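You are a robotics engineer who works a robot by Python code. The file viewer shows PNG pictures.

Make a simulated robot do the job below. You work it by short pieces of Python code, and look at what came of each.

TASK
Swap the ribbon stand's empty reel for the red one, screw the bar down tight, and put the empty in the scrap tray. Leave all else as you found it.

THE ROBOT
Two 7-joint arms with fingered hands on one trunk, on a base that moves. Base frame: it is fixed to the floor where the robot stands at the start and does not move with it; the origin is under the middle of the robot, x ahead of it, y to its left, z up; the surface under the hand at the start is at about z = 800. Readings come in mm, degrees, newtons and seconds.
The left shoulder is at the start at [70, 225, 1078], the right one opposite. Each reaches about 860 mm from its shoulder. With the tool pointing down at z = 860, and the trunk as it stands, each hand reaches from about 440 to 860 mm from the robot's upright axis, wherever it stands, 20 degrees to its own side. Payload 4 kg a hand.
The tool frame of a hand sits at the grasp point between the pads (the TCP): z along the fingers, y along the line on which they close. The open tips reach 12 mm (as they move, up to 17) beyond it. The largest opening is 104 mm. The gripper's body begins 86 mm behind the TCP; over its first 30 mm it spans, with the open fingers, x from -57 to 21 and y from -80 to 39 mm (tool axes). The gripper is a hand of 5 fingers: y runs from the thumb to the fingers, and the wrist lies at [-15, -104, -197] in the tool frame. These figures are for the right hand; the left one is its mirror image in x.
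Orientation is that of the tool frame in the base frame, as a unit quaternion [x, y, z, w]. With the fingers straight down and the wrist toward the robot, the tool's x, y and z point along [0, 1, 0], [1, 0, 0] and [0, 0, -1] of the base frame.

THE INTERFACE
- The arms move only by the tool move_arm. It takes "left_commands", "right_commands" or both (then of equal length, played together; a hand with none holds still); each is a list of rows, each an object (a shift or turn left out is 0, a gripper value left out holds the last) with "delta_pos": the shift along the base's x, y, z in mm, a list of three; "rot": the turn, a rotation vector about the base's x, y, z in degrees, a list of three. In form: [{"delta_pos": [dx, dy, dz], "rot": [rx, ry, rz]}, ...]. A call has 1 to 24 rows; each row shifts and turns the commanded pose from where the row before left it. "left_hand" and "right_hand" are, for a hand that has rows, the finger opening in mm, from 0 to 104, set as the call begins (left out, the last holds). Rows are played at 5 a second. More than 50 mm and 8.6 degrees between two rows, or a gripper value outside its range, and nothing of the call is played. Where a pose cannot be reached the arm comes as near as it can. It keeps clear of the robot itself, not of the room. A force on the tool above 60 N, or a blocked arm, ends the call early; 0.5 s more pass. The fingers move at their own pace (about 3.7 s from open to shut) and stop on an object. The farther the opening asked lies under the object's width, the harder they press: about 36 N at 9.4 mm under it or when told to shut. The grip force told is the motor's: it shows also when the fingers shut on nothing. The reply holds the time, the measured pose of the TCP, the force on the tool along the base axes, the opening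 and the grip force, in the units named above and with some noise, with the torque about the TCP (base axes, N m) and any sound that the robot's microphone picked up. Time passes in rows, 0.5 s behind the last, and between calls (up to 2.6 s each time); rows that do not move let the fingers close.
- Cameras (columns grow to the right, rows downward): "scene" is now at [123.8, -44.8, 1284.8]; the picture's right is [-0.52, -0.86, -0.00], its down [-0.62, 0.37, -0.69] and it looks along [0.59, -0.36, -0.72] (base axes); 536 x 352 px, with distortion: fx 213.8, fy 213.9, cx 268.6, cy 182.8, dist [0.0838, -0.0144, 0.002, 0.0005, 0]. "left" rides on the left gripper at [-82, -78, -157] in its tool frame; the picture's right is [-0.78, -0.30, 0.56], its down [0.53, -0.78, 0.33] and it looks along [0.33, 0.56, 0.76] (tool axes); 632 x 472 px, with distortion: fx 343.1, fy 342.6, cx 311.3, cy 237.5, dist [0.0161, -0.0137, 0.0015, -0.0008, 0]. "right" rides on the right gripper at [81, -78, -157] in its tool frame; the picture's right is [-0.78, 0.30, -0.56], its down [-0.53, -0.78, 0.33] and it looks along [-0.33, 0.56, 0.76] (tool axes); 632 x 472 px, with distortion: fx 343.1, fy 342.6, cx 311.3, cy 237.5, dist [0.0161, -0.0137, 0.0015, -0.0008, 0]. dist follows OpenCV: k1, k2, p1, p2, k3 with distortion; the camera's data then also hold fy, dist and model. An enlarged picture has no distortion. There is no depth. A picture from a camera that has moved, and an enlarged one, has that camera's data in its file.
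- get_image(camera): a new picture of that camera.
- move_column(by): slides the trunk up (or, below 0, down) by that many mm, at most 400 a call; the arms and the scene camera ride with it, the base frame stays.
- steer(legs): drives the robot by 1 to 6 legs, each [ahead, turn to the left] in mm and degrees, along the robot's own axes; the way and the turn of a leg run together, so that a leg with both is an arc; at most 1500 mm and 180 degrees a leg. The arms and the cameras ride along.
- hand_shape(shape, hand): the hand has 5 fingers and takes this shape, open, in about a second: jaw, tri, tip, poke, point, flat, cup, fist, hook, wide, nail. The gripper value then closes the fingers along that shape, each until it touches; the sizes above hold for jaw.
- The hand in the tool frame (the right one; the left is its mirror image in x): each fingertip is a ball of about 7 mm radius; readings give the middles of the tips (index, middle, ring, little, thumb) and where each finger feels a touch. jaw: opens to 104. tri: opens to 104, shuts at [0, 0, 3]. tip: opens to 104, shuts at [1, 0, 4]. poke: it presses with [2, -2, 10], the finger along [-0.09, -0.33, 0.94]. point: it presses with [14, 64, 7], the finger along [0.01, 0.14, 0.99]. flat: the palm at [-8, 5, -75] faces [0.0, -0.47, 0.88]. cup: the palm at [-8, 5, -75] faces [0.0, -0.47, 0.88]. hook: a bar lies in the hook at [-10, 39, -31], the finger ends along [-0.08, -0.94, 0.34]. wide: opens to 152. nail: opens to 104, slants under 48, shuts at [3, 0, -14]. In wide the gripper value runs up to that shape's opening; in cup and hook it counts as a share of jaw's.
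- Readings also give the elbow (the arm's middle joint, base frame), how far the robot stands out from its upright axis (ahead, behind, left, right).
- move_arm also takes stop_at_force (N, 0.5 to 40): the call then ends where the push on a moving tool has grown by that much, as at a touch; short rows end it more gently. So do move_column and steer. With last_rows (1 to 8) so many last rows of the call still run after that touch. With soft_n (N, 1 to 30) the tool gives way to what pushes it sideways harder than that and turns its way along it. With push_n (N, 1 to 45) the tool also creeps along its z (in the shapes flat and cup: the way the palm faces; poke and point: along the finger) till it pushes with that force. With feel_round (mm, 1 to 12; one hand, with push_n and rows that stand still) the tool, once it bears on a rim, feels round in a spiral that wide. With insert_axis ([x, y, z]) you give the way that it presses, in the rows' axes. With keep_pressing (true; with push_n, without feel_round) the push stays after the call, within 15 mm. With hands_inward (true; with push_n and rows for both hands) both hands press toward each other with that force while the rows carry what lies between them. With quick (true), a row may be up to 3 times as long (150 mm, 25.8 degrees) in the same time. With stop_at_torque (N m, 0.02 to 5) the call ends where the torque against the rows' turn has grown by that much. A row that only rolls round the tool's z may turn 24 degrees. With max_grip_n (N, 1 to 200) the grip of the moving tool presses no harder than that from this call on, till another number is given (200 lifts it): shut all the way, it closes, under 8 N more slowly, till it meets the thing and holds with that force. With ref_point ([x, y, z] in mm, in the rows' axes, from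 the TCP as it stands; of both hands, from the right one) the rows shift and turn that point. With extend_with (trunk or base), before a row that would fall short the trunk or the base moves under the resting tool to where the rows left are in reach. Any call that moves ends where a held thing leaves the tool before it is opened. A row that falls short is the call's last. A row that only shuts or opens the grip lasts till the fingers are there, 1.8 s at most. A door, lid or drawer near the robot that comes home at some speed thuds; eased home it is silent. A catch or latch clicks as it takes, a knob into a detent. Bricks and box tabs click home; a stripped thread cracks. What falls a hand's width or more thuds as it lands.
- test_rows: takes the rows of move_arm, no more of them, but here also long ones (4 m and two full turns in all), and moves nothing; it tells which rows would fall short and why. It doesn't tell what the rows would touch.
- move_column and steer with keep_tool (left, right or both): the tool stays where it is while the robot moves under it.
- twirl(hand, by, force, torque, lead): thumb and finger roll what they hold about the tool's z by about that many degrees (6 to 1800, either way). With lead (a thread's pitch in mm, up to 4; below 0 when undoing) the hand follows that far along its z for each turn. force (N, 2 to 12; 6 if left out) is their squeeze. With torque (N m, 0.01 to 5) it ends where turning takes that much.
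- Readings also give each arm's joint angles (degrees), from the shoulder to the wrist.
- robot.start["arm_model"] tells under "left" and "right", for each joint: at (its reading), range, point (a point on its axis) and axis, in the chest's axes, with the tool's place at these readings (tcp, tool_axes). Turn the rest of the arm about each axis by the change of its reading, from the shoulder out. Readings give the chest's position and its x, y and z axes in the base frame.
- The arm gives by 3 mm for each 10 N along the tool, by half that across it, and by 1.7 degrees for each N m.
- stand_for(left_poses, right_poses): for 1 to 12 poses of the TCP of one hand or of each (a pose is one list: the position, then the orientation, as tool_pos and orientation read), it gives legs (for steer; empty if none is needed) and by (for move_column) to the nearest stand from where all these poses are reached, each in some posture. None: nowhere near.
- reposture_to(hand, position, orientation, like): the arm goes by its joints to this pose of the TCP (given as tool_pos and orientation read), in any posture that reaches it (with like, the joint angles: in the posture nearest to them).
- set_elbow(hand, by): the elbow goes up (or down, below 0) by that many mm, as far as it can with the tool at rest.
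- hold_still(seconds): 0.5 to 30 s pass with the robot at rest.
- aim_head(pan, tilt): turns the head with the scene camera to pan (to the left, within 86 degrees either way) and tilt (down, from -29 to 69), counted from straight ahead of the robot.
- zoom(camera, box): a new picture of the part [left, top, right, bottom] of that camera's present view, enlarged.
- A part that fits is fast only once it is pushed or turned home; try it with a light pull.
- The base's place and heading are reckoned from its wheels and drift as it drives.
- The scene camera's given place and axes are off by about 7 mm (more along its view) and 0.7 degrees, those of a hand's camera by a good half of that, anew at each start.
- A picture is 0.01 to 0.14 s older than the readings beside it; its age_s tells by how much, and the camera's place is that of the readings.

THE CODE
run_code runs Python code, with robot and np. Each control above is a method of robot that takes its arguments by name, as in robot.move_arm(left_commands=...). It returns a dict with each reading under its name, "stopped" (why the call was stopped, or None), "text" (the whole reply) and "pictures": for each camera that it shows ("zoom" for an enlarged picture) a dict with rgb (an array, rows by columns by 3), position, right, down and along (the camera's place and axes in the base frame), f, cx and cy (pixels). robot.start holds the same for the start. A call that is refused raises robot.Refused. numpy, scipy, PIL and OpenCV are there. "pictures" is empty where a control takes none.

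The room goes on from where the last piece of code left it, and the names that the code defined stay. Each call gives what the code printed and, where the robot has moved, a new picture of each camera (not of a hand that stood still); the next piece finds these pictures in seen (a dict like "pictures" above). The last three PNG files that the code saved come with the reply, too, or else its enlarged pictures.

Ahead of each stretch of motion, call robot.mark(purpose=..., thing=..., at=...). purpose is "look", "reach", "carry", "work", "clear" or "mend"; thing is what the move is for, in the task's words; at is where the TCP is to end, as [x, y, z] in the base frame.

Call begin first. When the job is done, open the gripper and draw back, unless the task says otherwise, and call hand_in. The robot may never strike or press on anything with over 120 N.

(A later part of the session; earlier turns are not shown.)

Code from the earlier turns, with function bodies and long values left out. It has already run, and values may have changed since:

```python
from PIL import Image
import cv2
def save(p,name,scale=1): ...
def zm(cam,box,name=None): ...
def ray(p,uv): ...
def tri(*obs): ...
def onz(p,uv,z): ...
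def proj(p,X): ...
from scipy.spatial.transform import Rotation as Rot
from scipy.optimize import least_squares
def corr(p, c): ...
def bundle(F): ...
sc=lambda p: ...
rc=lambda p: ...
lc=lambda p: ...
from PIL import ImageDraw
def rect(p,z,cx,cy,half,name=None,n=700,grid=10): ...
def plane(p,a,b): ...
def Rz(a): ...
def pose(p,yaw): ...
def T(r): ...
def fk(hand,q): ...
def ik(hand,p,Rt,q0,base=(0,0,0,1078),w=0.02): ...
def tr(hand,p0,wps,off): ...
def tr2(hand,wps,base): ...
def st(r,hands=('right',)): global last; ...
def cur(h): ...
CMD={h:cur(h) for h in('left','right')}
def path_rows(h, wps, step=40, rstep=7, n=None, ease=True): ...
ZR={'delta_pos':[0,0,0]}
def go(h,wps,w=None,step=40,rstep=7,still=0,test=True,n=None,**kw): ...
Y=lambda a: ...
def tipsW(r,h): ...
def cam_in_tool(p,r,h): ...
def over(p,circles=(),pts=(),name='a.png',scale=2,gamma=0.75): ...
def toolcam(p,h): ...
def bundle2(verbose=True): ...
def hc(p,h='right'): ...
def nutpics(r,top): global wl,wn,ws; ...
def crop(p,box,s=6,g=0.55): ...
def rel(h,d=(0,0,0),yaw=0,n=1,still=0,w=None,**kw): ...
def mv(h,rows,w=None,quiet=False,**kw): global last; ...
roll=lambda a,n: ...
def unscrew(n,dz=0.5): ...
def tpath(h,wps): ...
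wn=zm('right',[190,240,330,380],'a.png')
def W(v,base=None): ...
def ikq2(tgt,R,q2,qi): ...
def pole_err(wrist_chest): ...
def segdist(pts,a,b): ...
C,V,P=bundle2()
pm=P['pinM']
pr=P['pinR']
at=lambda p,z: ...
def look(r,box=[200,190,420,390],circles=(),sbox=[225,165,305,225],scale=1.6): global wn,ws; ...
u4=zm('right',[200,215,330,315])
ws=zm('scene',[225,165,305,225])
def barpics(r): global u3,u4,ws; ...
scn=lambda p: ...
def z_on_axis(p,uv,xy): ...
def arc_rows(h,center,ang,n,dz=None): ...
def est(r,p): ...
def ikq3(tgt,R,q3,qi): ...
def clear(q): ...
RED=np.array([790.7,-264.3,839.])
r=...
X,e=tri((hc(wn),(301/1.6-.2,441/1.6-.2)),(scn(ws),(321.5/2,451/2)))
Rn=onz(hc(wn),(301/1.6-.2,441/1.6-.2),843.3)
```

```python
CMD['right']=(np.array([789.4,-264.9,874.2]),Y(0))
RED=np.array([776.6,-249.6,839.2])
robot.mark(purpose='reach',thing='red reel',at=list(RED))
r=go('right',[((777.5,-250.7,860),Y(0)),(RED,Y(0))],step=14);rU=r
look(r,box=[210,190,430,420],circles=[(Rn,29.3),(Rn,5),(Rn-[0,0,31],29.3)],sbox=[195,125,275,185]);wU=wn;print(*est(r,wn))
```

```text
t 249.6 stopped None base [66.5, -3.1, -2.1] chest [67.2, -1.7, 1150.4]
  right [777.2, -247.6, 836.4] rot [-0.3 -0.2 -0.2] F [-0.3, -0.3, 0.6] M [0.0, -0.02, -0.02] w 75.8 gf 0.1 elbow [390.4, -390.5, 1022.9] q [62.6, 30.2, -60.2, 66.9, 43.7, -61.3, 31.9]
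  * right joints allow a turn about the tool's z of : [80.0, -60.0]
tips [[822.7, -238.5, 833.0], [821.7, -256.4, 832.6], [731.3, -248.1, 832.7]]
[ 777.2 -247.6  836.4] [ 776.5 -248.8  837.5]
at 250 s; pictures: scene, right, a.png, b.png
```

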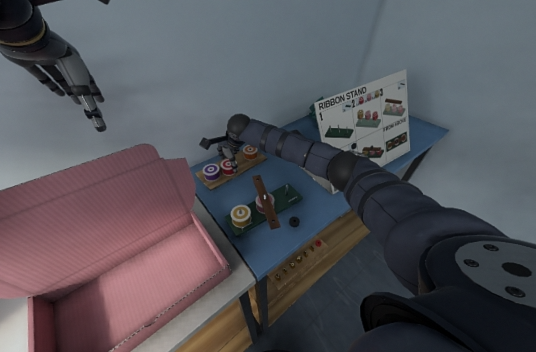

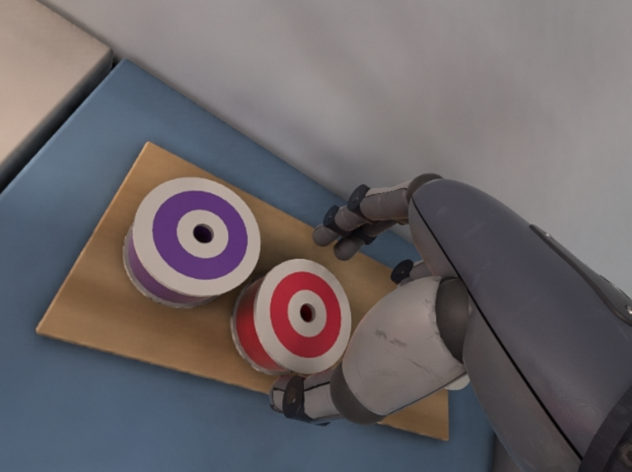

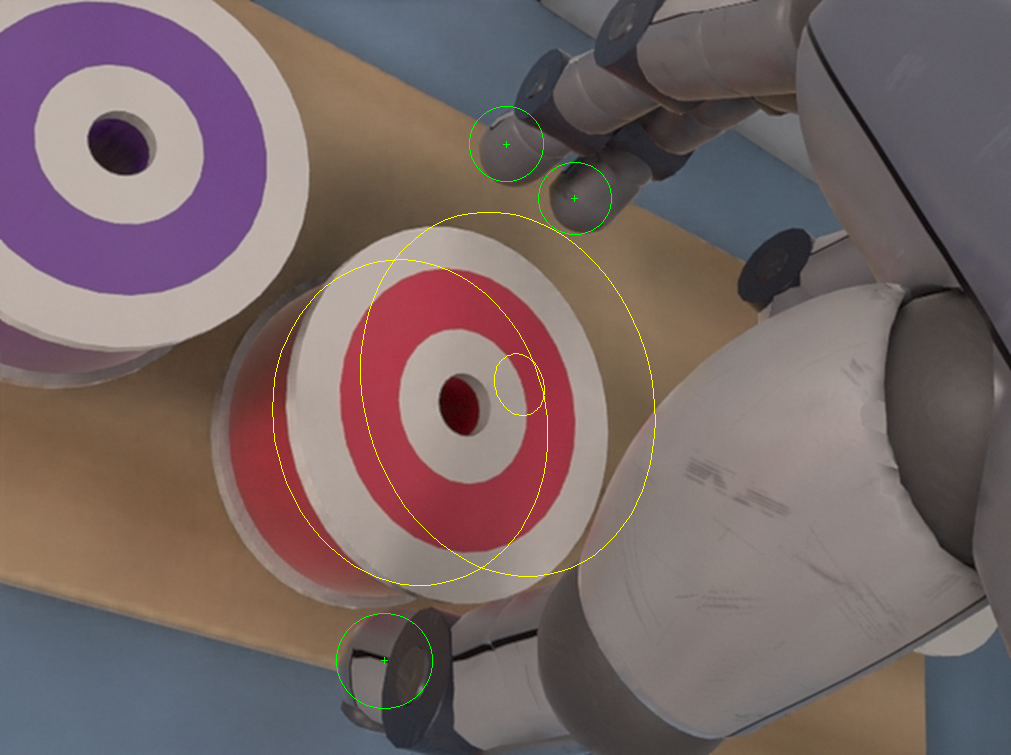

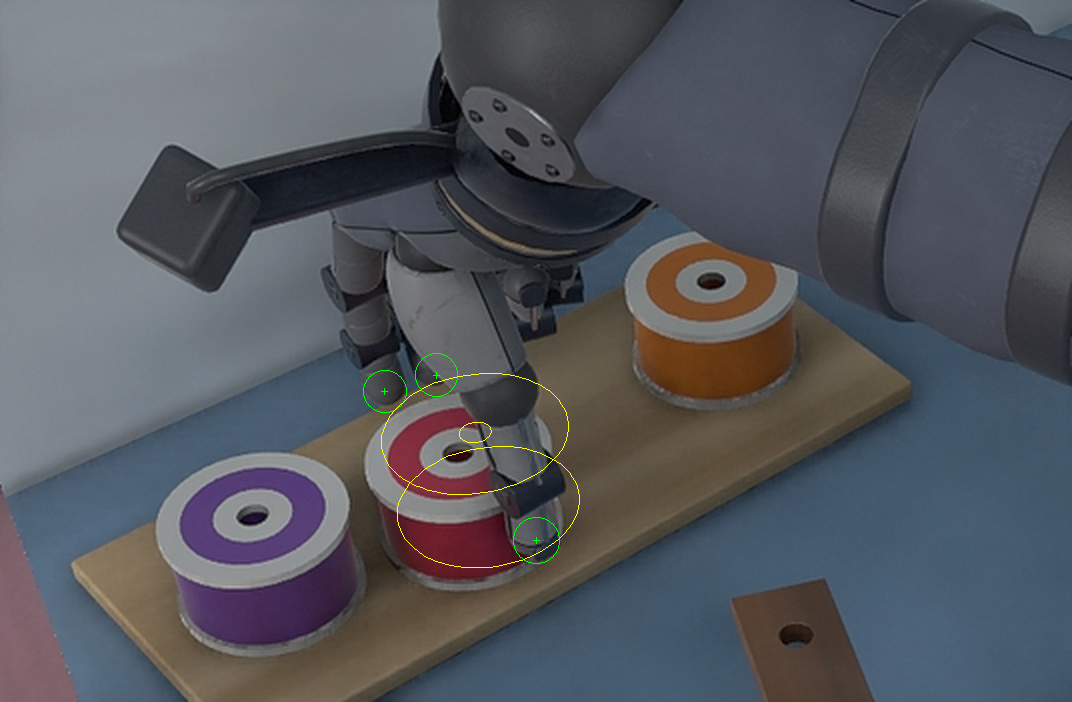

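```python
def red_hole(p,guess,z=843.3):
    # centre of the white inner ring/red annulus, from the red mask
    a=np.asarray(p['rgb']).astype(float);q=hc(p)
    X=np.array(guess,float)
    for it in range(4):
        pts=[]
        for ang in np.linspace(0,2*np.pi,60,endpoint=False):
            rr=np.linspace(7.5,17,60);L=X+np.stack([rr*np.cos(ang),rr*np.sin(ang),0*rr],1)
            uv=proj(q,L).astype(np.float32);c=cv2.remap(a.astype(np.float32),uv[None,:,0],uv[None,:,1],cv2.INTER_LINEAR)[0]
            s=(c[:,0]-c[:,1])/(c[:,0]+c[:,1]+1);k=np.argmax(np.gradient(np.convolve(s,np.ones(3)/3,'same'))[3:-3])+3;pts.append(L[k,:2])
        pts=np.array(pts);f=least_squares(lambda v:np.linalg.norm(pts-v[:2],axis=1)-v[2],[X[0],X[1],12],loss='soft_l1',f_scale=.3);X[:2]=f.x[:2]
    return X,f.x[2]
g0=onz(hc(wU),(465/1.6,404/1.6),843.3);print(red_hole(wU,g0))
g=robot.zoom(camera='right',box=[210,190,430,420]);print(g['text']);wn=g['pictures']['zoom'];print(red_hole(wn,g0),wn['position'],wU['position'])
print('purple',onz(hc(wU),(122/1.6,143/1.6),843.3))
save(wn,'a.png')
```

```text
(array([ 768. , -241.8,  843.3]), np.float64(12.008474576271183))
2.06 times; it has an f, cx and cy of its own
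(array([ 768. , -241.8,  843.3]), np.float64(12.008474576271183)) [ 698.4 -166.6  994. ] [ 698.4 -166.6  994. ]
purple [ 775.9 -177.1  843.3]
at 250 s; pictures: a.png
```

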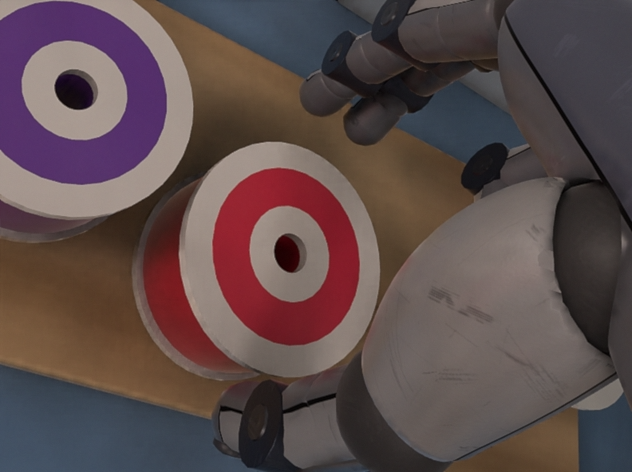

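```python
CMD['right']=(np.array([776.7,-248.5,837.2]),Y(0))
RED=np.array([768.5,-241.5,839.0])
robot.mark(purpose='reach',thing='red reel',at=list(RED))
r=go('right',[(RED,Y(0))],n=2);rV=r
wn=zm('right',[210,190,430,420]);Rn,rad=red_hole(wn,[768,-241.8,843.3]);print(Rn,rad,*est(r,wn))
look(r,box=[210,190,430,420],circles=[(Rn,29.3),(Rn,5),(Rn-[0,0,31],29.3)],sbox=[195,125,275,185]);wV=wn
```

```text
t 250.3 stopped None base [66.5, -3.1, -2.1] chest [67.0, -1.8, 1150.4]
  right [770.9, -241.9, 839.5] rot [-0.2 -0.4 -0.1] F [-0.2, 0.3, -0.2] M [-0.03, 0.02, 0.01] w 75.8 gf 0.0 elbow [385.0, -392.7, 1021.2] q [62.1, 30.9, -60.2, 69.7, 42.8, -62.4, 33.7]
  * right joints allow a turn about the tool's z of : [80.0, -70.0]
[ 768.4 -241.3  843.3] 11.975663031016442 [ 770.9 -241.9  839.5] [ 770.6 -242.9  838.7]
tips [[816.4, -232.7, 836.3], [815.4, -250.6, 835.9], [725.0, -242.6, 835.6]]
at 250 s; pictures: scene, right, a.png, b.png
```

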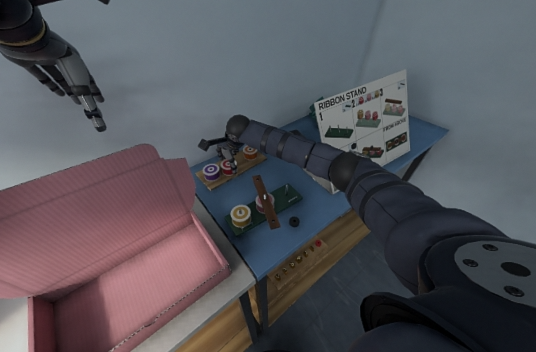

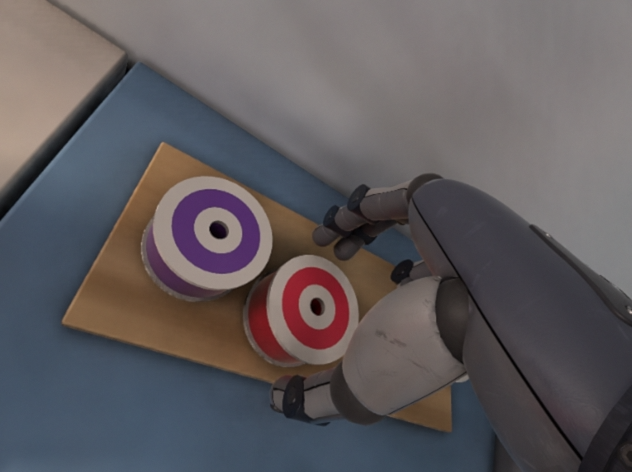

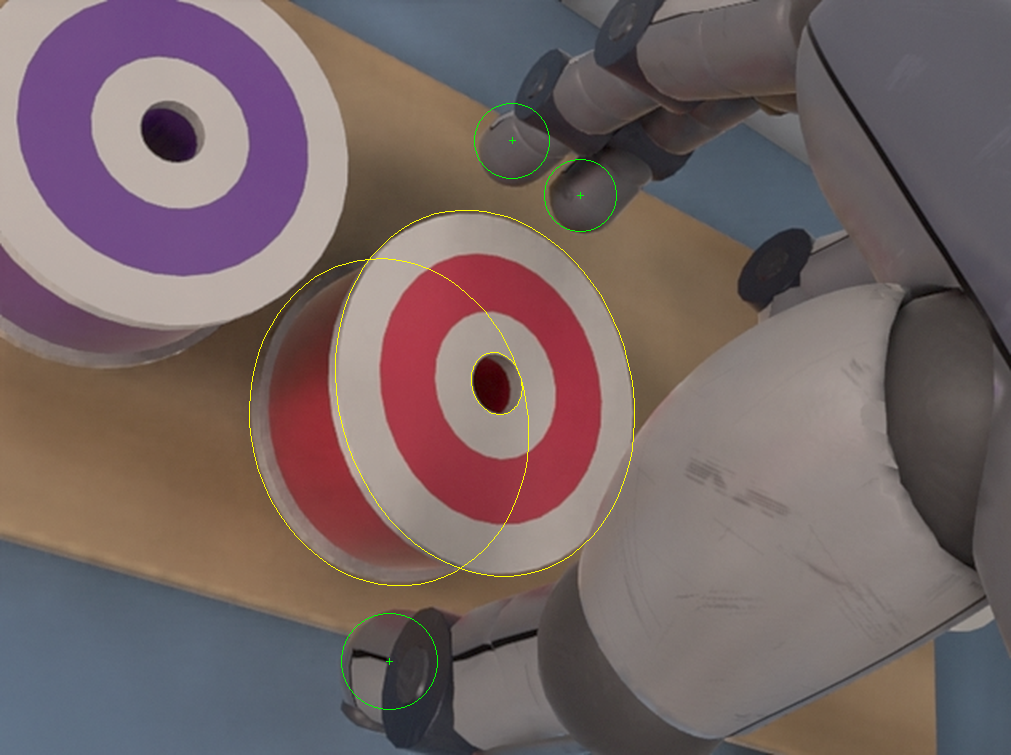

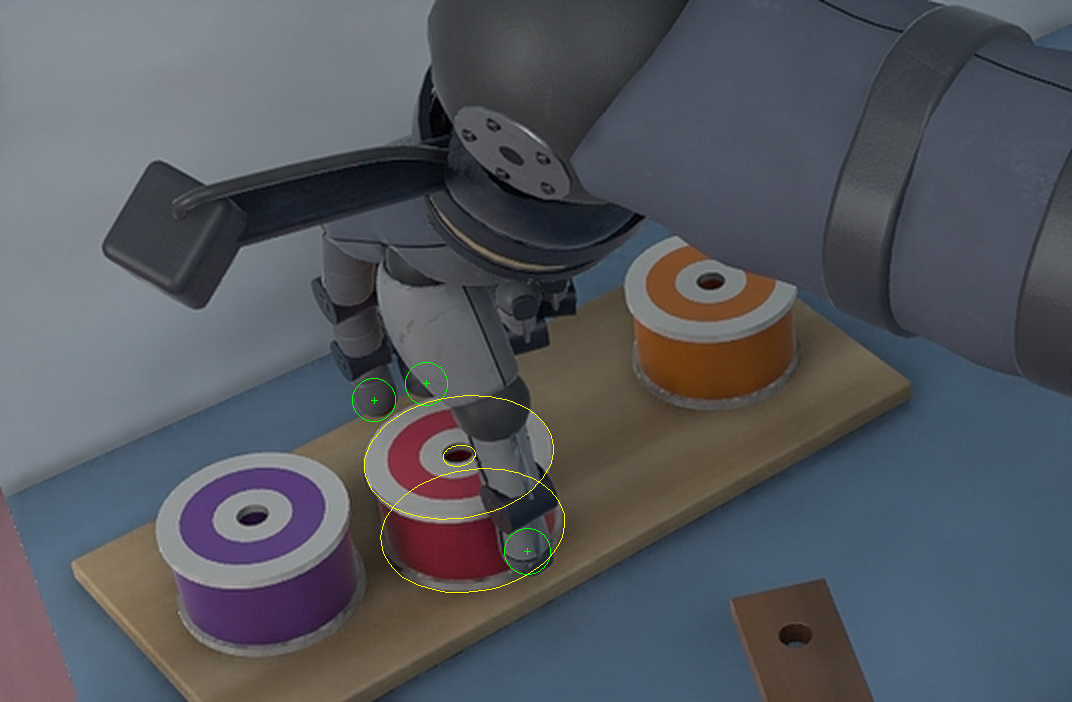

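```python
CMD['right']=(np.array([770.2,-242.2,839.0]),Y(0))
r=mv('right',[{'delta_pos':[-1.5,0.9,0]},ZR,ZR,ZR,ZR],w=0,max_grip_n=14);rW=r
wW=zm('right',[210,190,430,420]);Rn,rad=red_hole(wW,[768,-241.8,843.3]);print(Rn,rad,*est(r,wW))
assert r['right_gripper_width']>40 and sum(t is not None for t in r['right_touch'])>=3
robot.mark(purpose='carry',thing='red reel',at=[549.8,-345.3,845])
r=go('right',[((768,-242.5,865),Y(0)),((745,-255,900),Y(0)),((690,-285,912),Y(0)),((575,-336,910),Y(0)),((549.8,-345.3,898),Y(0))],step=28);rX=r
look(r,box=[210,190,430,420],circles=[(at(pr,902.3),29.3),(at(pr,902.3),5),(at(pr,872.5),29.3),(pr,2.6),(pm,3)],sbox=[255,155,315,210]);wX=wn;wXs=ws
print(red_hole(wn,at(pr,902.3)),*est(r,wn))
wX2=zm('right',[90,205,210,305],'c.png')
```

```text
t 251.8 stopped None base [66.5, -3.1, -2.1] chest [67.1, -1.7, 1150.4]
  right [768.9, -240.4, 839.0] rot [-0.2 -0.2 -0.2] F [-0.6, -0.5, 0.6] M [-0.04, 0.02, -0.03] w 51.3 gf 14.0 elbow [383.1, -393.5, 1020.9] q [62.0, 30.9, -60.2, 70.1, 42.7, -62.7, 34.0]
  * left_mean force : [-0.06, 0.08, 0.09]
  * right_mean force : [0.28, 0.06, 0.22]
  * right_touch : [[7.5, 26.9, 3.2], [-8.1, 26.2, 3.8], None, None, [-0.5, -28.7, 3.0]]
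  * right joints allow a turn about the tool's z of : [80.0, -70.0]
[ 764.9 -240.3  843.3] 12.003695626817391 [ 768.9 -240.4  839. ] [ 767.3 -240.5  839.1]
t 255.0 stopped None base [66.5, -3.1, -2.1] chest [67.4, -1.7, 1150.2]
  right [549.4, -344.3, 899.0] rot [-0.2 -0.2 -0.2] F [0.5, 0.5, -0.4] M [-0.02, -0.01, 0.01] w 48.1 gf 14.4 elbow [198.0, -544.5, 1090.3] q [46.0, 75.5, -51.4, 122.3, 52.8, -64.6, 46.9]
  * right_touch : [[7.8, 25.8, 4.2], [-7.2, 25.5, 3.8], None, None, [0.2, -29.0, 3.4]]
  * right joints allow a turn about the tool's z of : [120.0, -210.0]
tips [[579.5, -335.7, 895.3], [580.1, -352.6, 895.5], [515.1, -344.5, 895.7]]
(array([ 547.5, -344. ,  902.3]), np.float64(12.023118766888167)) [ 549.4 -344.3  899. ] [ 549.5 -343.7  898.5]
at 255 s; pictures: scene, right, a.png, b.png, c.png
```

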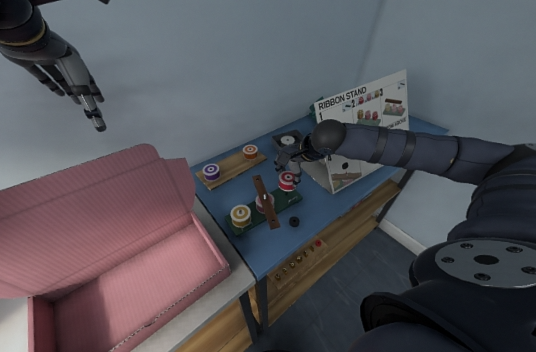

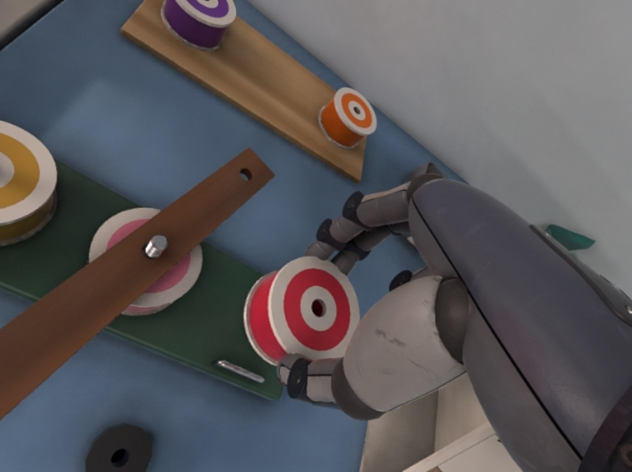

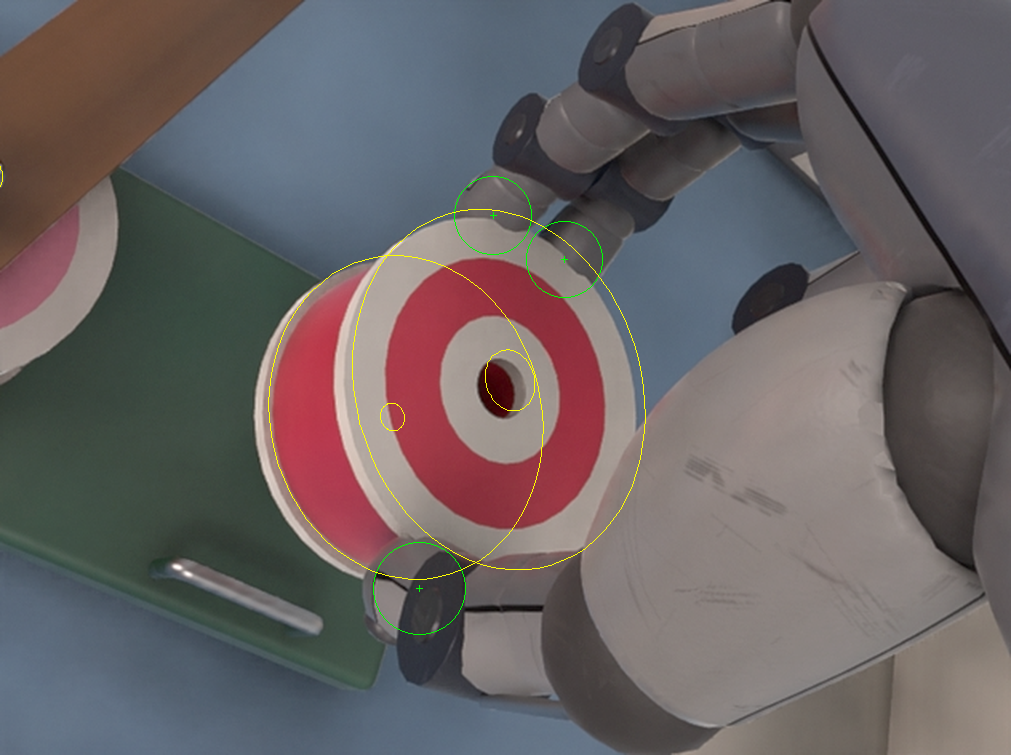

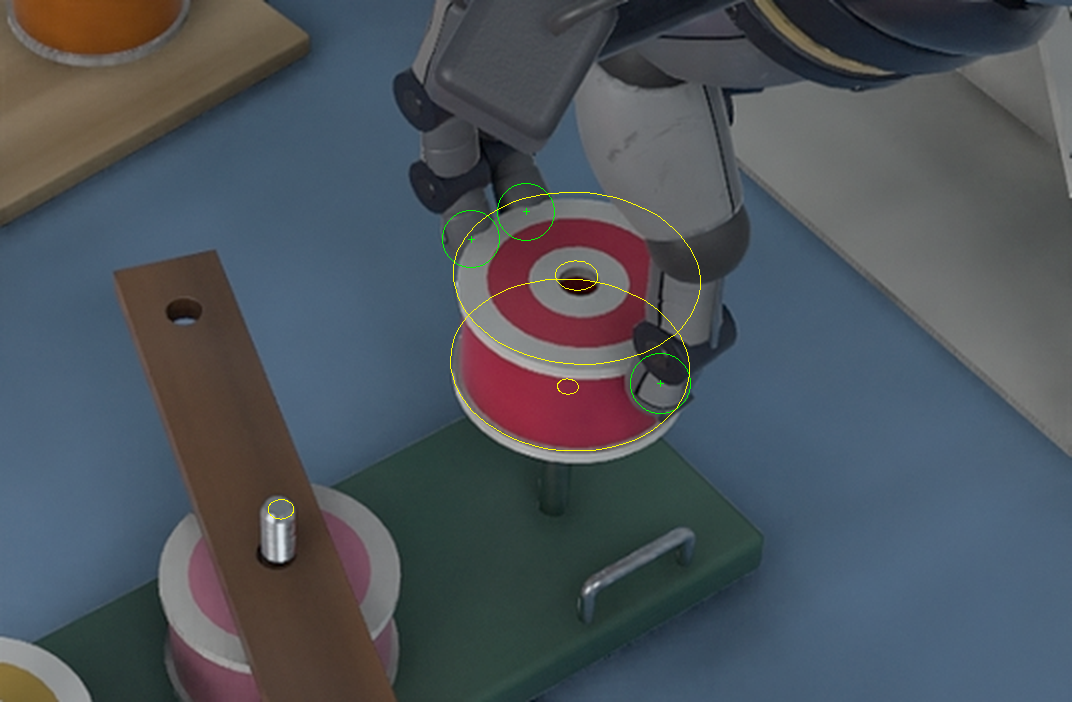

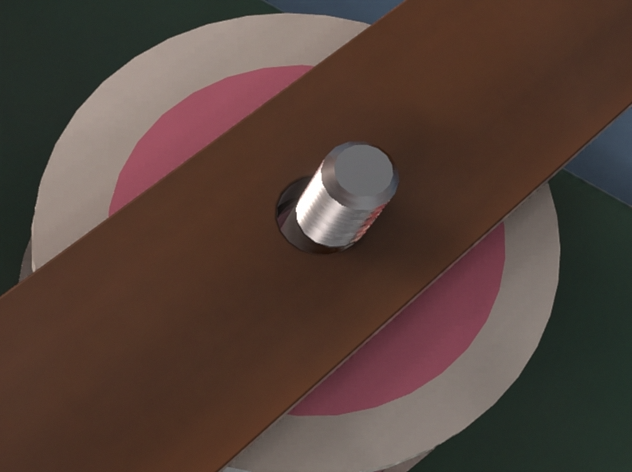

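```python
def samp(p,L):
    uv=proj(p,L).astype(np.float32);return cv2.remap(np.asarray(p['rgb']).astype(np.float32),uv[None,:,0],uv[None,:,1],cv2.INTER_LINEAR)[0],uv
def circ(X,tilt,dz,r,ang):
    R=Rot.from_rotvec([tilt[0],tilt[1],0],degrees=True);ang=np.radians(np.atleast_1d(ang));r=np.broadcast_to(r,np.broadcast(r,ang).shape);ang=np.broadcast_to(ang,r.shape)
    return X+R.apply(np.stack([r*np.cos(ang),r*np.sin(ang),np.full(r.shape,dz)],1))
def edges(p,X,tilt,dz,r,angs,win=2.5,sign=0,ch=1):
    out=[]
    for a in angs:
        rr=np.linspace(r-win,r+win,61);c,uv=samp(p,circ(X,tilt,dz,rr,a))
        from scipy.ndimage import gaussian_filter1d
        g=gaussian_filter1d(c[:,ch],2,order=1,mode='nearest');k=np.argmax(g*sign if sign else abs(g));out.append(uv[k])
    return np.array(out)
def cres(p,uvs,X,tilt,dz,r):
    R=Rot.from_rotvec([tilt[0],tilt[1],0],degrees=True);n=R.apply([0,0,1]);c=X+n*dz;out=[]
    for uv in uvs:
        o,d=ray(p,uv);q=o+d*((c-o)@n)/(d@n);out.append(np.linalg.norm(q-c)-r)
    return np.array(out)
def showpts(p,E,name,s=2):
    I=Image.fromarray(np.asarray(p['rgb']).astype(np.uint8));I=I.resize((I.width*s,I.height*s),Image.LANCZOS);d=ImageDraw.Draw(I)
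    for e in E:
        for u,v in (e+.5)*s-.5: d.ellipse([u-1.5,v-1.5,u+1.5,v+1.5],fill=(0,255,0))
    I.save(name)
# reference: reel standing on the board
p=hc(wV);X0=np.array([768.4,-241.3,843.3]);A=np.arange(0,360,10)
E=[edges(p,X0,(0,0),0,12,A,sign=-1),edges(p,X0,(0,0),0,21.5,A,sign=1),edges(p,X0,(0,0),0,29,np.arange(-60,25,6),sign=-1),edges(p,X0,(0,0),-30,29,np.arange(80,170,5),win=1.2,sign=-1,ch=2)]
f=least_squares(lambda v:np.concatenate([cres(p,E[0],at(v,843.3),(0,0),0,v[2]),cres(p,E[1],at(v,843.3),(0,0),0,v[3]),cres(p,E[2],at(v,843.3),(0,0),0,v[4]),cres(p,E[3],at(v,843.3),(0,0),-v[5],v[4])]),[768.4,-241.3,12,21.5,29,30],loss='soft_l1',f_scale=.1)
with np.printoptions(precision=2):print(f.x,np.std(f.fun))
r1,r2,r3,H=f.x[2:]
showpts(p,E,'c.png')
def fixcam(p,uv,X):
    o,d=ray(p,uv);q=dict(p);q['position']=np.array(p['position'])+((X-o)-d*((X-o)@d));return q
p=fixcam(hc(wX2),(362.5,169),pm);dpos=p['position']-hc(wX2)['position'];print('cam fix',dpos)
p=hc(wX);p['position']=p['position']+dpos
ps=fixcam(scn(wXs),(279.5/2-.25,506/2-.25),pm)
X0=np.array([547.5,-344,902.3])+dpos
E=[edges(p,X0,(0,0),0,r1,A,sign=-1),edges(p,X0,(0,0),0,r2,A,sign=1),edges(p,X0,(0,0),-H,r3,np.arange(70,175,5),win=3,sign=-1,ch=2)]
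Es=[edges(ps,X0,(0,0),0,r1,A,sign=-1),edges(ps,X0,(0,0),0,r2,np.arange(-60,160,8),sign=1),edges(ps,X0,(0,0),-H,r3+1,np.arange(80,185,5),win=3,sign=-1,ch=0)]
def rs(v):
    X=v[:3];t=v[3:5]
    return np.concatenate([cres(p,E[0],X,t,0,r1),cres(p,E[1],X,t,0,r2),cres(p,E[2],X,t,-H,r3),.5*cres(ps,Es[0],X,t,0,r1),.5*cres(ps,Es[1],X,t,0,r2),.5*cres(ps,Es[2],X,t,-H,r3),[(X[2]-902.8)*.3]])
f=least_squares(rs,[*X0,0,0],loss='soft_l1',f_scale=.15)
with np.printoptions(precision=2):print(f.x,np.std(f.fun),'bottom',circ(f.x[:3],f.x[3:],-H,0,0),'pin',pr)
showpts(p,E,'a.png');showpts(ps,Es,'b.png')
```

```text
[ 768.36 -241.32   11.86   21.75   28.74   31.57] 0.2234743011893177
cam fix [-0.8 -0.9 -0.3]
[ 546.29 -344.28  902.81    0.51   -0.25] 0.19226978368012568 bottom [[ 546.42 -344.    871.24]] pin [ 549.57 -345.16  863.88]
at 255 s; pictures: c.png, a.png, b.png
```

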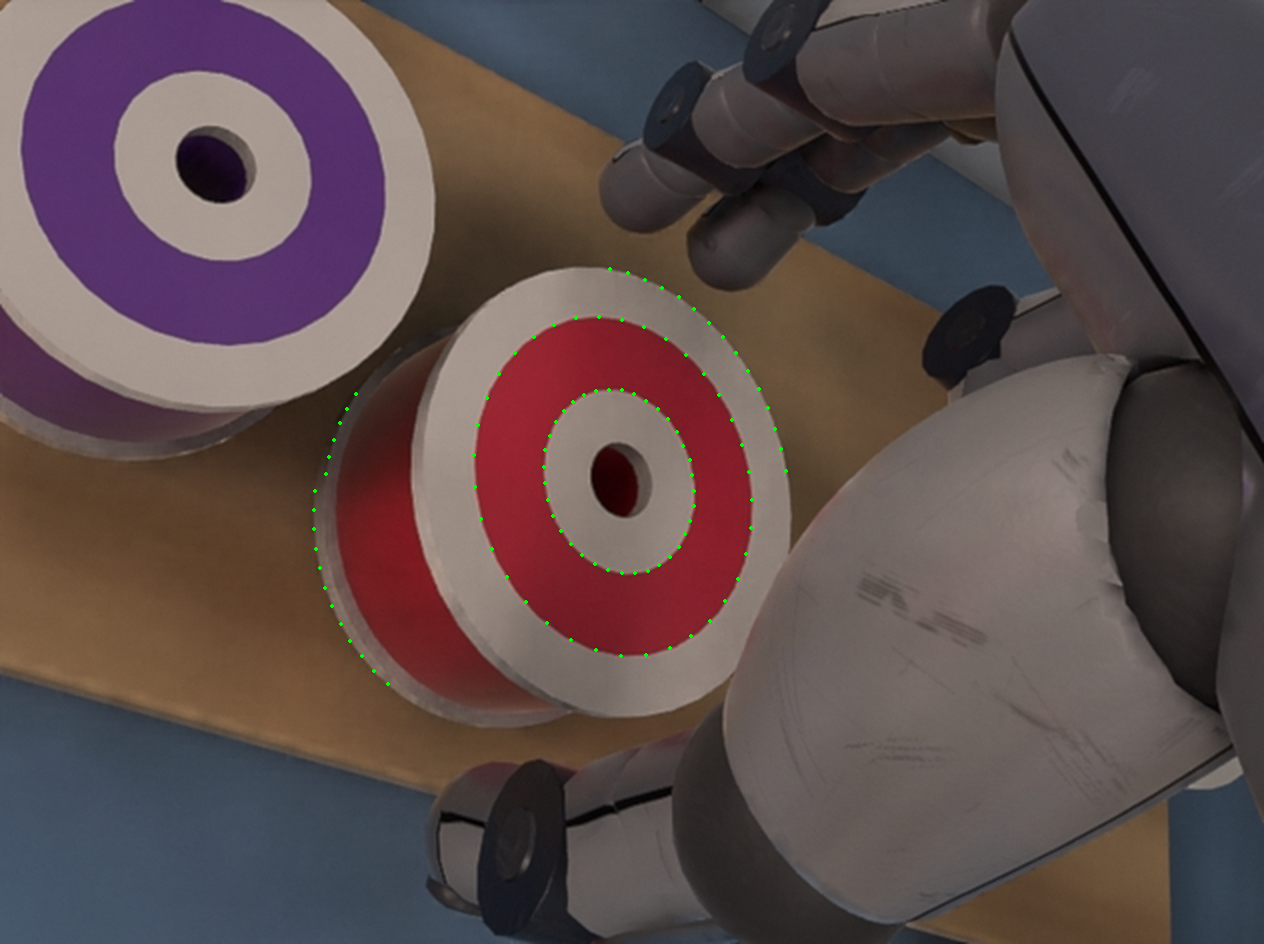

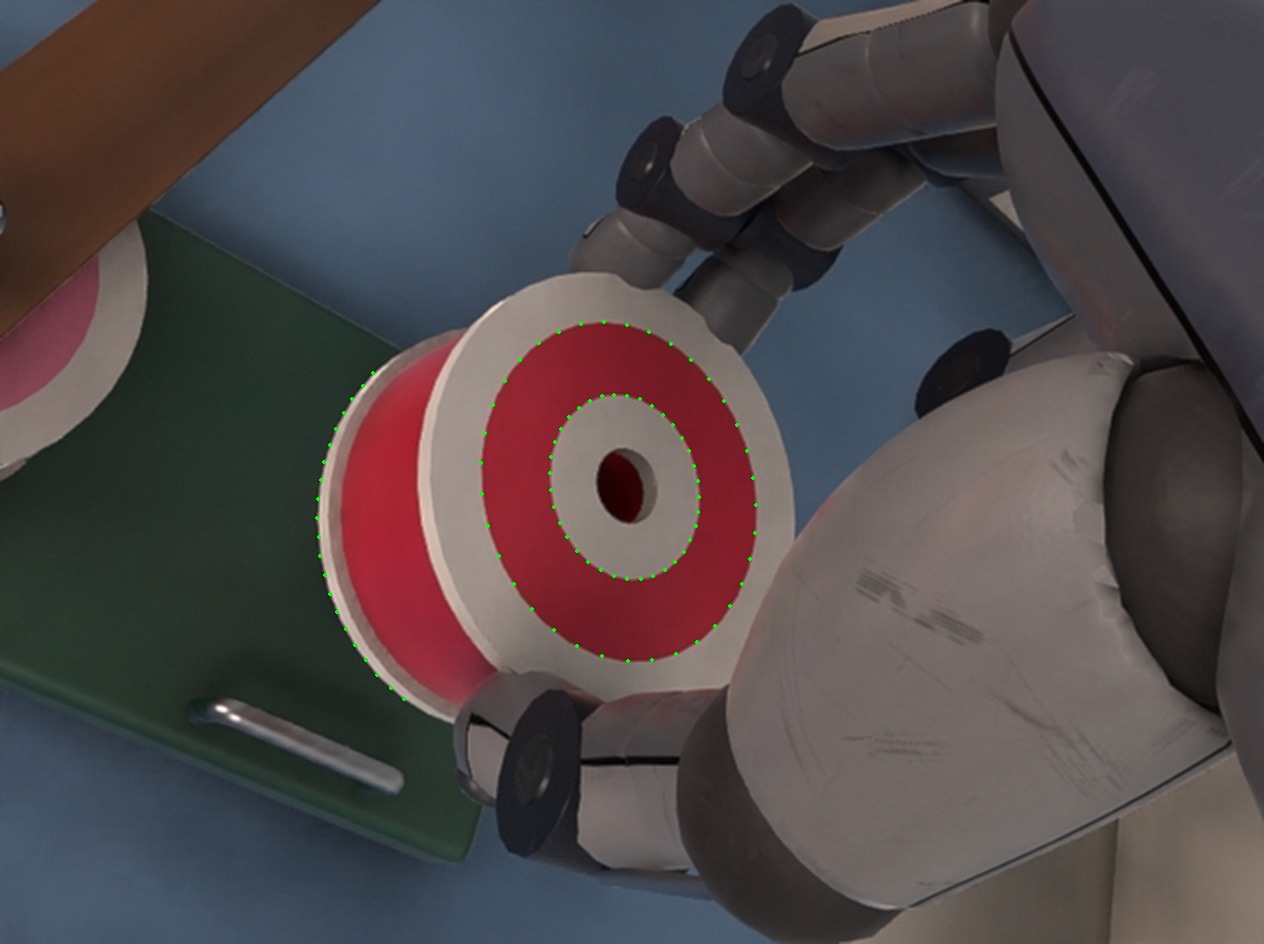

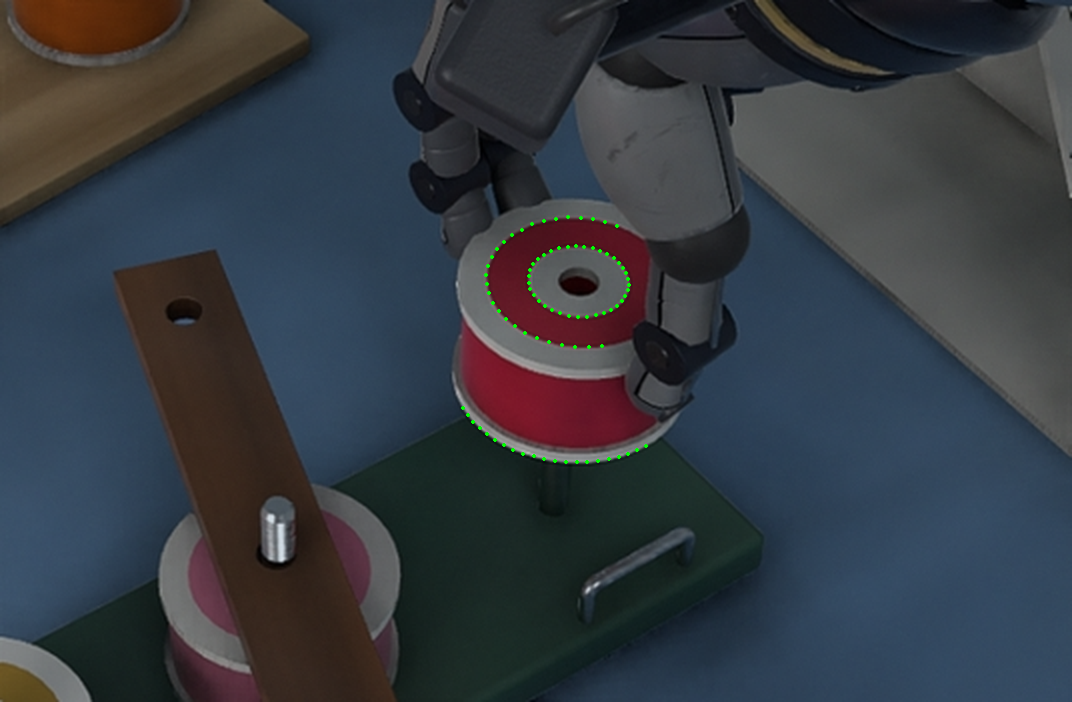

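```python
robot.mark(purpose='carry',thing='red reel',at=[552.3,-345.7,845])
rows=[{'delta_pos':[3.1,-1.1,-1.5]}]+[{'delta_pos':[0,0,-2.5]}]*6+[{'delta_pos':[0,0,-4.6]}]*7+[{'delta_pos':[0,0,-2]}]*6
r=mv('right',rows,stop_at_force=3.5);rY=r
look(r,box=[210,190,430,420],circles=[(at(pr,849.3),28.8),(at(pr,817.7),28.8),(pr,2.6),(pm,3)],sbox=[255,160,315,215]);print(*est(r,wn))
```

```text
t 259.1 stopped stopped in row 18 (right hand): the force on the tool changed by as much as was asked; the commanded pose now lies on the row's line, as far along as the tool got base [66.5, -3.1, -2.2] chest [66.8, -1.6, 1150.3]
  right [551.3, -344.8, 846.3] rot [-0.2 -0.2 -0.2] F [-0.6, 0.4, 2.3] M [-0.01, -0.02, -0.02] w 47.8 gf 14.3 elbow [200.9, -542.4, 1079.5] q [42.7, 73.8, -56.7, 119.1, 45.6, -58.1, 49.6]
  * right_touch : [[7.5, 26.3, 3.5], [-8.4, 26.3, 3.7], None, None, [-0.1, -28.9, 3.6]]
  * right joints allow a turn about the tool's z of : [130.0, -200.0]
  * stopped in row 18 (right hand) : the force on the tool changed by as much as was asked; the commanded pose now lies on the row's line, as far along as the tool got
tips [[581.4, -336.2, 842.6], [582.1, -354.2, 843.1], [517.0, -345.0, 843.0]]
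[ 551.3 -344.8  846.3] [ 551.5 -345.9  845.5]
at 259 s; pictures: scene, right, a.png, b.png
```

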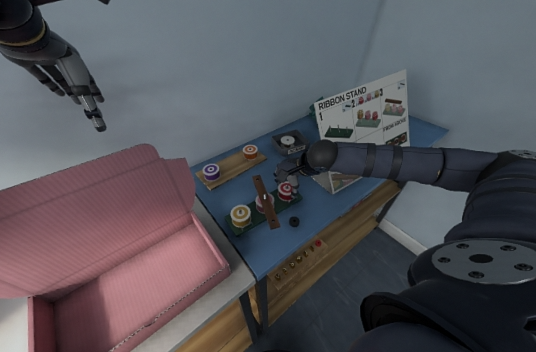

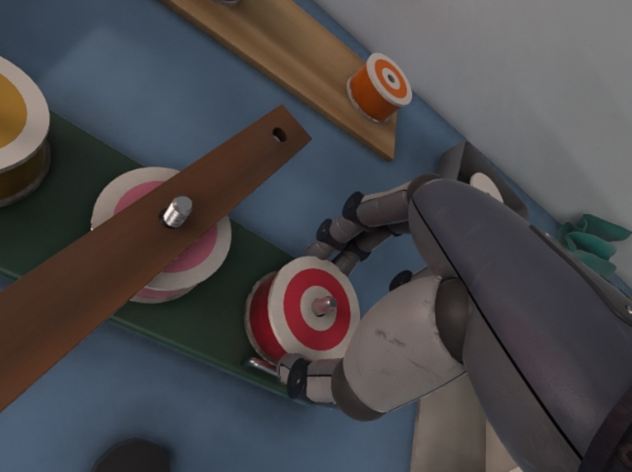

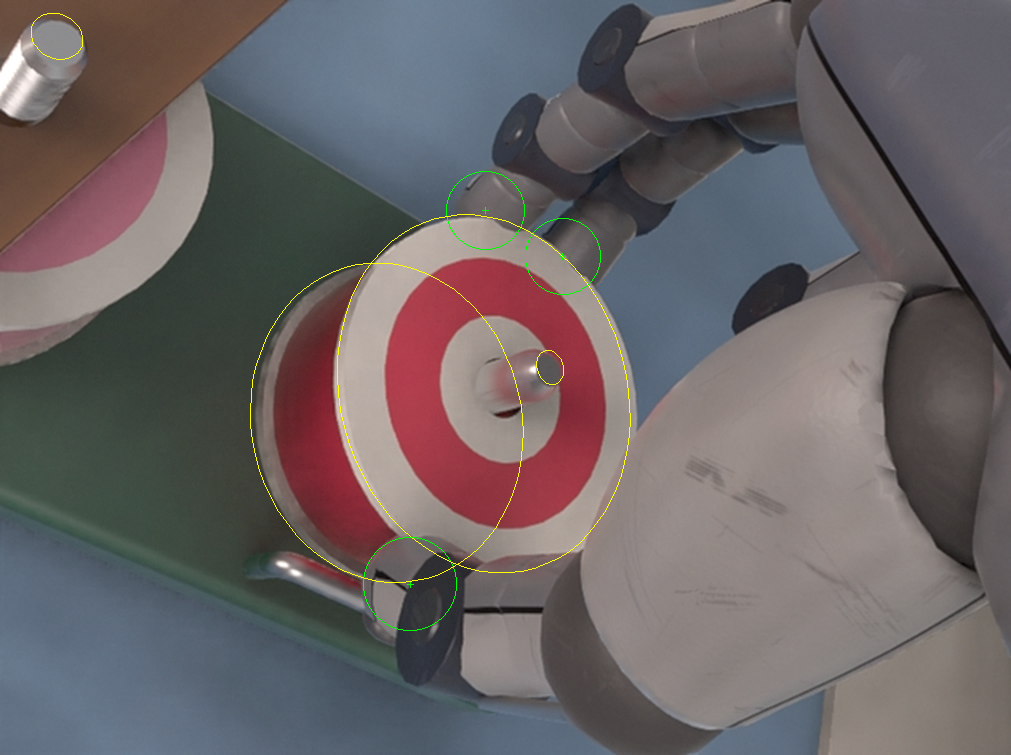

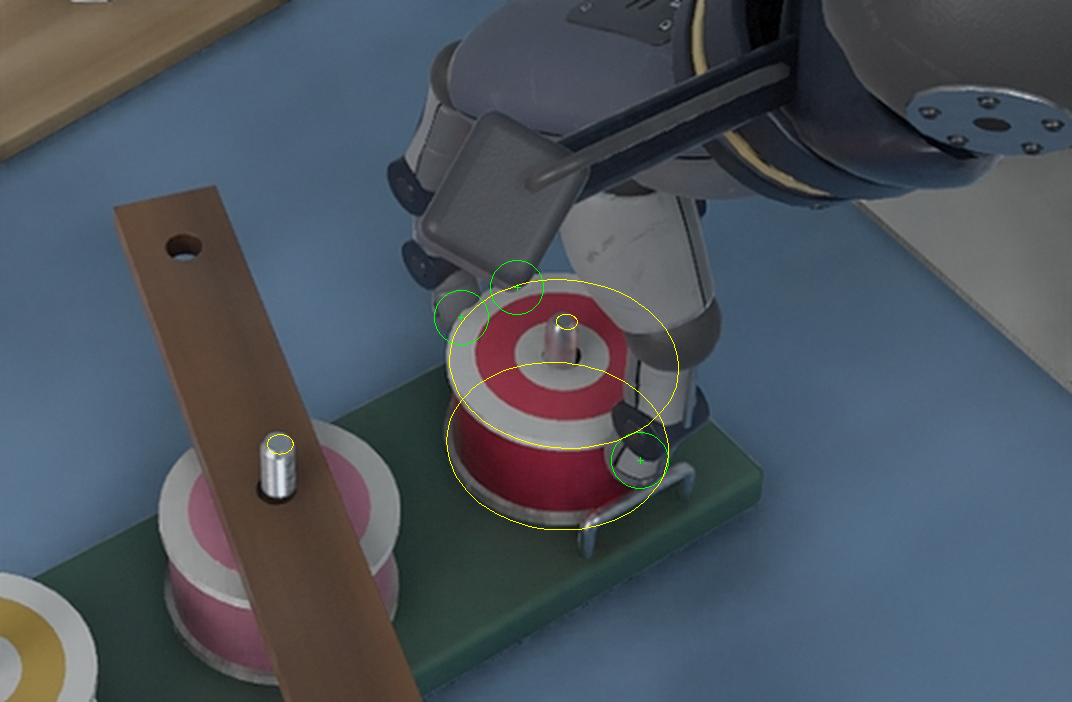

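```python
CMD['right']=(np.array([551.4,-345.4,845.5]),Y(0))
robot.mark(purpose='clear',thing='red reel',at=[551,-343,880])
r=mv('right',[ZR,{'delta_pos':[-1,0,12]},{'delta_pos':[1,2,23]}],w=70,quiet=True)
BAR3=np.array([588.4,-269.6,856.8])
robot.mark(purpose='reach',thing='bar',at=list(BAR3))
r=go('right',[((566,-315,893),Y(32)),((587,-272,882),Y(70)),(BAR3+[0,0,6],Y(74.2)),(BAR3,Y(74.2))],w=44,step=20,rstep=7.5,still=1);rZ=r
barpics(r);print(*est(r,u4),tipsW(r,'right')[[0,1,4]])
```

```text
260.9 None [550.5, -343.3, 882.3] [-0.2 -0.2 -0.1] F [0.1, 0.3, 0.5] M [0.01, 0.02, 0.03] w 69.6 gf 0.0 {}
t 264.2 stopped None base [66.5, -3.1, -2.1] chest [67.1, -1.8, 1150.1]
  right [589.6, -269.6, 856.2] rot [-0.1 -0.4 74.1] F [0.5, 0.2, 0.2] M [-0.03, 0.03, 0.03] w 44.4 gf 0.1 elbow [289.8, -495.4, 1038.9] q [54.2, 55.4, -55.8, 90.8, 99.0, -68.7, -52.1]
  * right joints allow a turn about the tool's z of : [200.0, -130.0]
[ 589.6 -269.6  856.2] [ 587.9 -270.4  855.9] [[ 589.3 -239.3  852.4]
 [ 606.3 -243.5  852.8]
 [ 581.3 -298.2  853. ]]
at 264 s; pictures: scene, right, a.png, b.png
```

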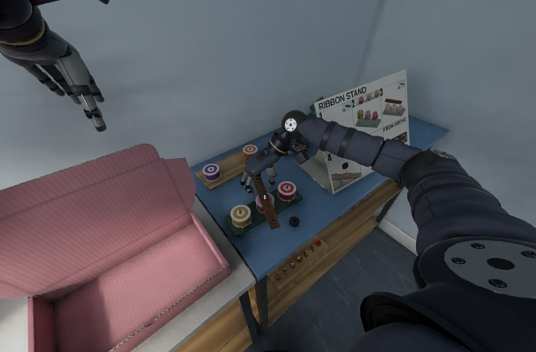

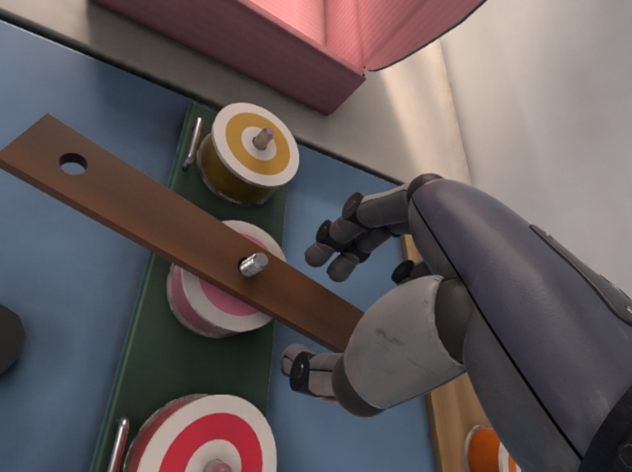

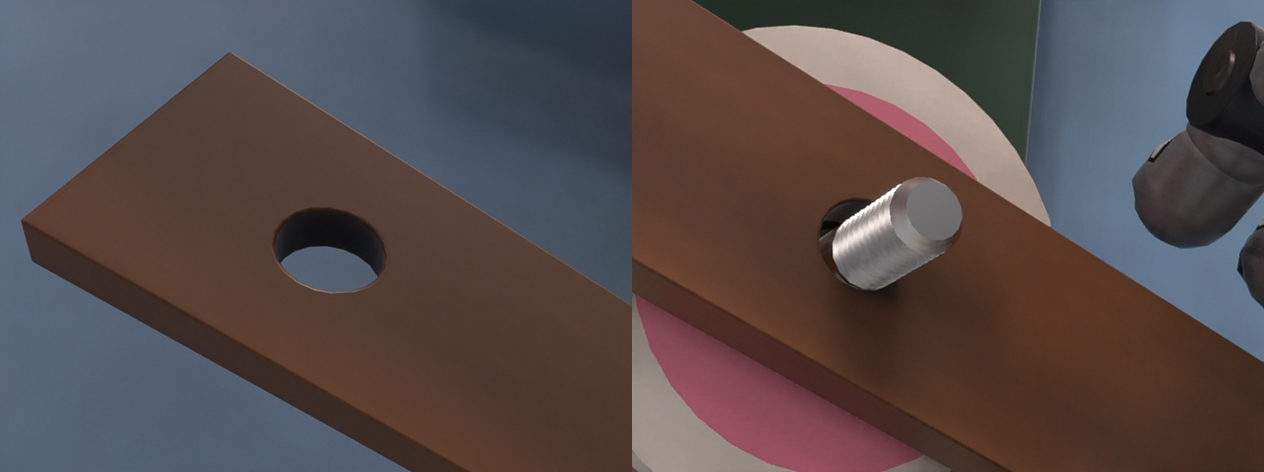

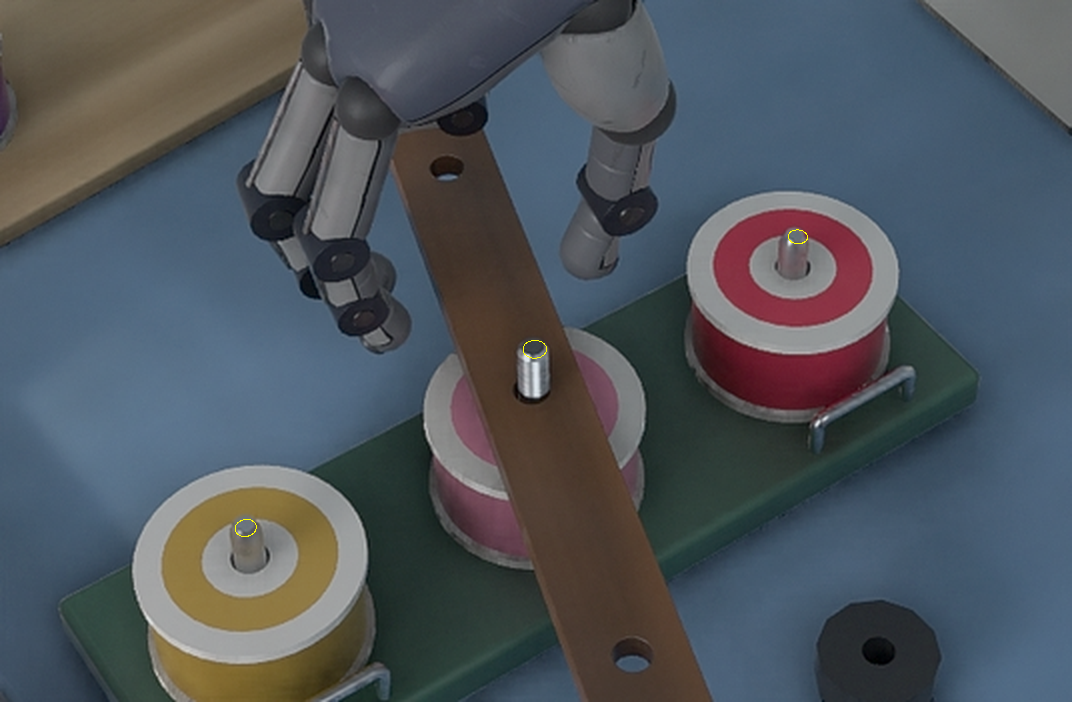

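```python
r=mv('right',[ZR],w=0,max_grip_n=26);r1_=r
barpics(r)
```

```text
t 265.9 stopped None base [66.5, -3.1, -2.1] chest [67.1, -1.8, 1150.1]
  right [589.6, -269.7, 856.2] rot [-0.1 -0.4 74.1] F [-0.9, 0.7, 0.1] M [0.03, 0.02, 0.01] w 19.6 gf 26.0 elbow [289.8, -495.4, 1038.9] q [54.2, 55.5, -55.8, 90.8, 99.0, -68.7, -52.1]
  * left_mean force : [0.07, -0.04, 0.15]
  * right_mean force : [-0.19, 0.2, 0.07]
  * right_touch : [[8.6, 11.6, 4.6], [-9.3, 13.2, 3.1], None, None, [0.1, -15.3, 2.7]]
  * right joints allow a turn about the tool's z of : [200.0, -130.0]
at 266 s; pictures: scene, right, a.png, b.png
```

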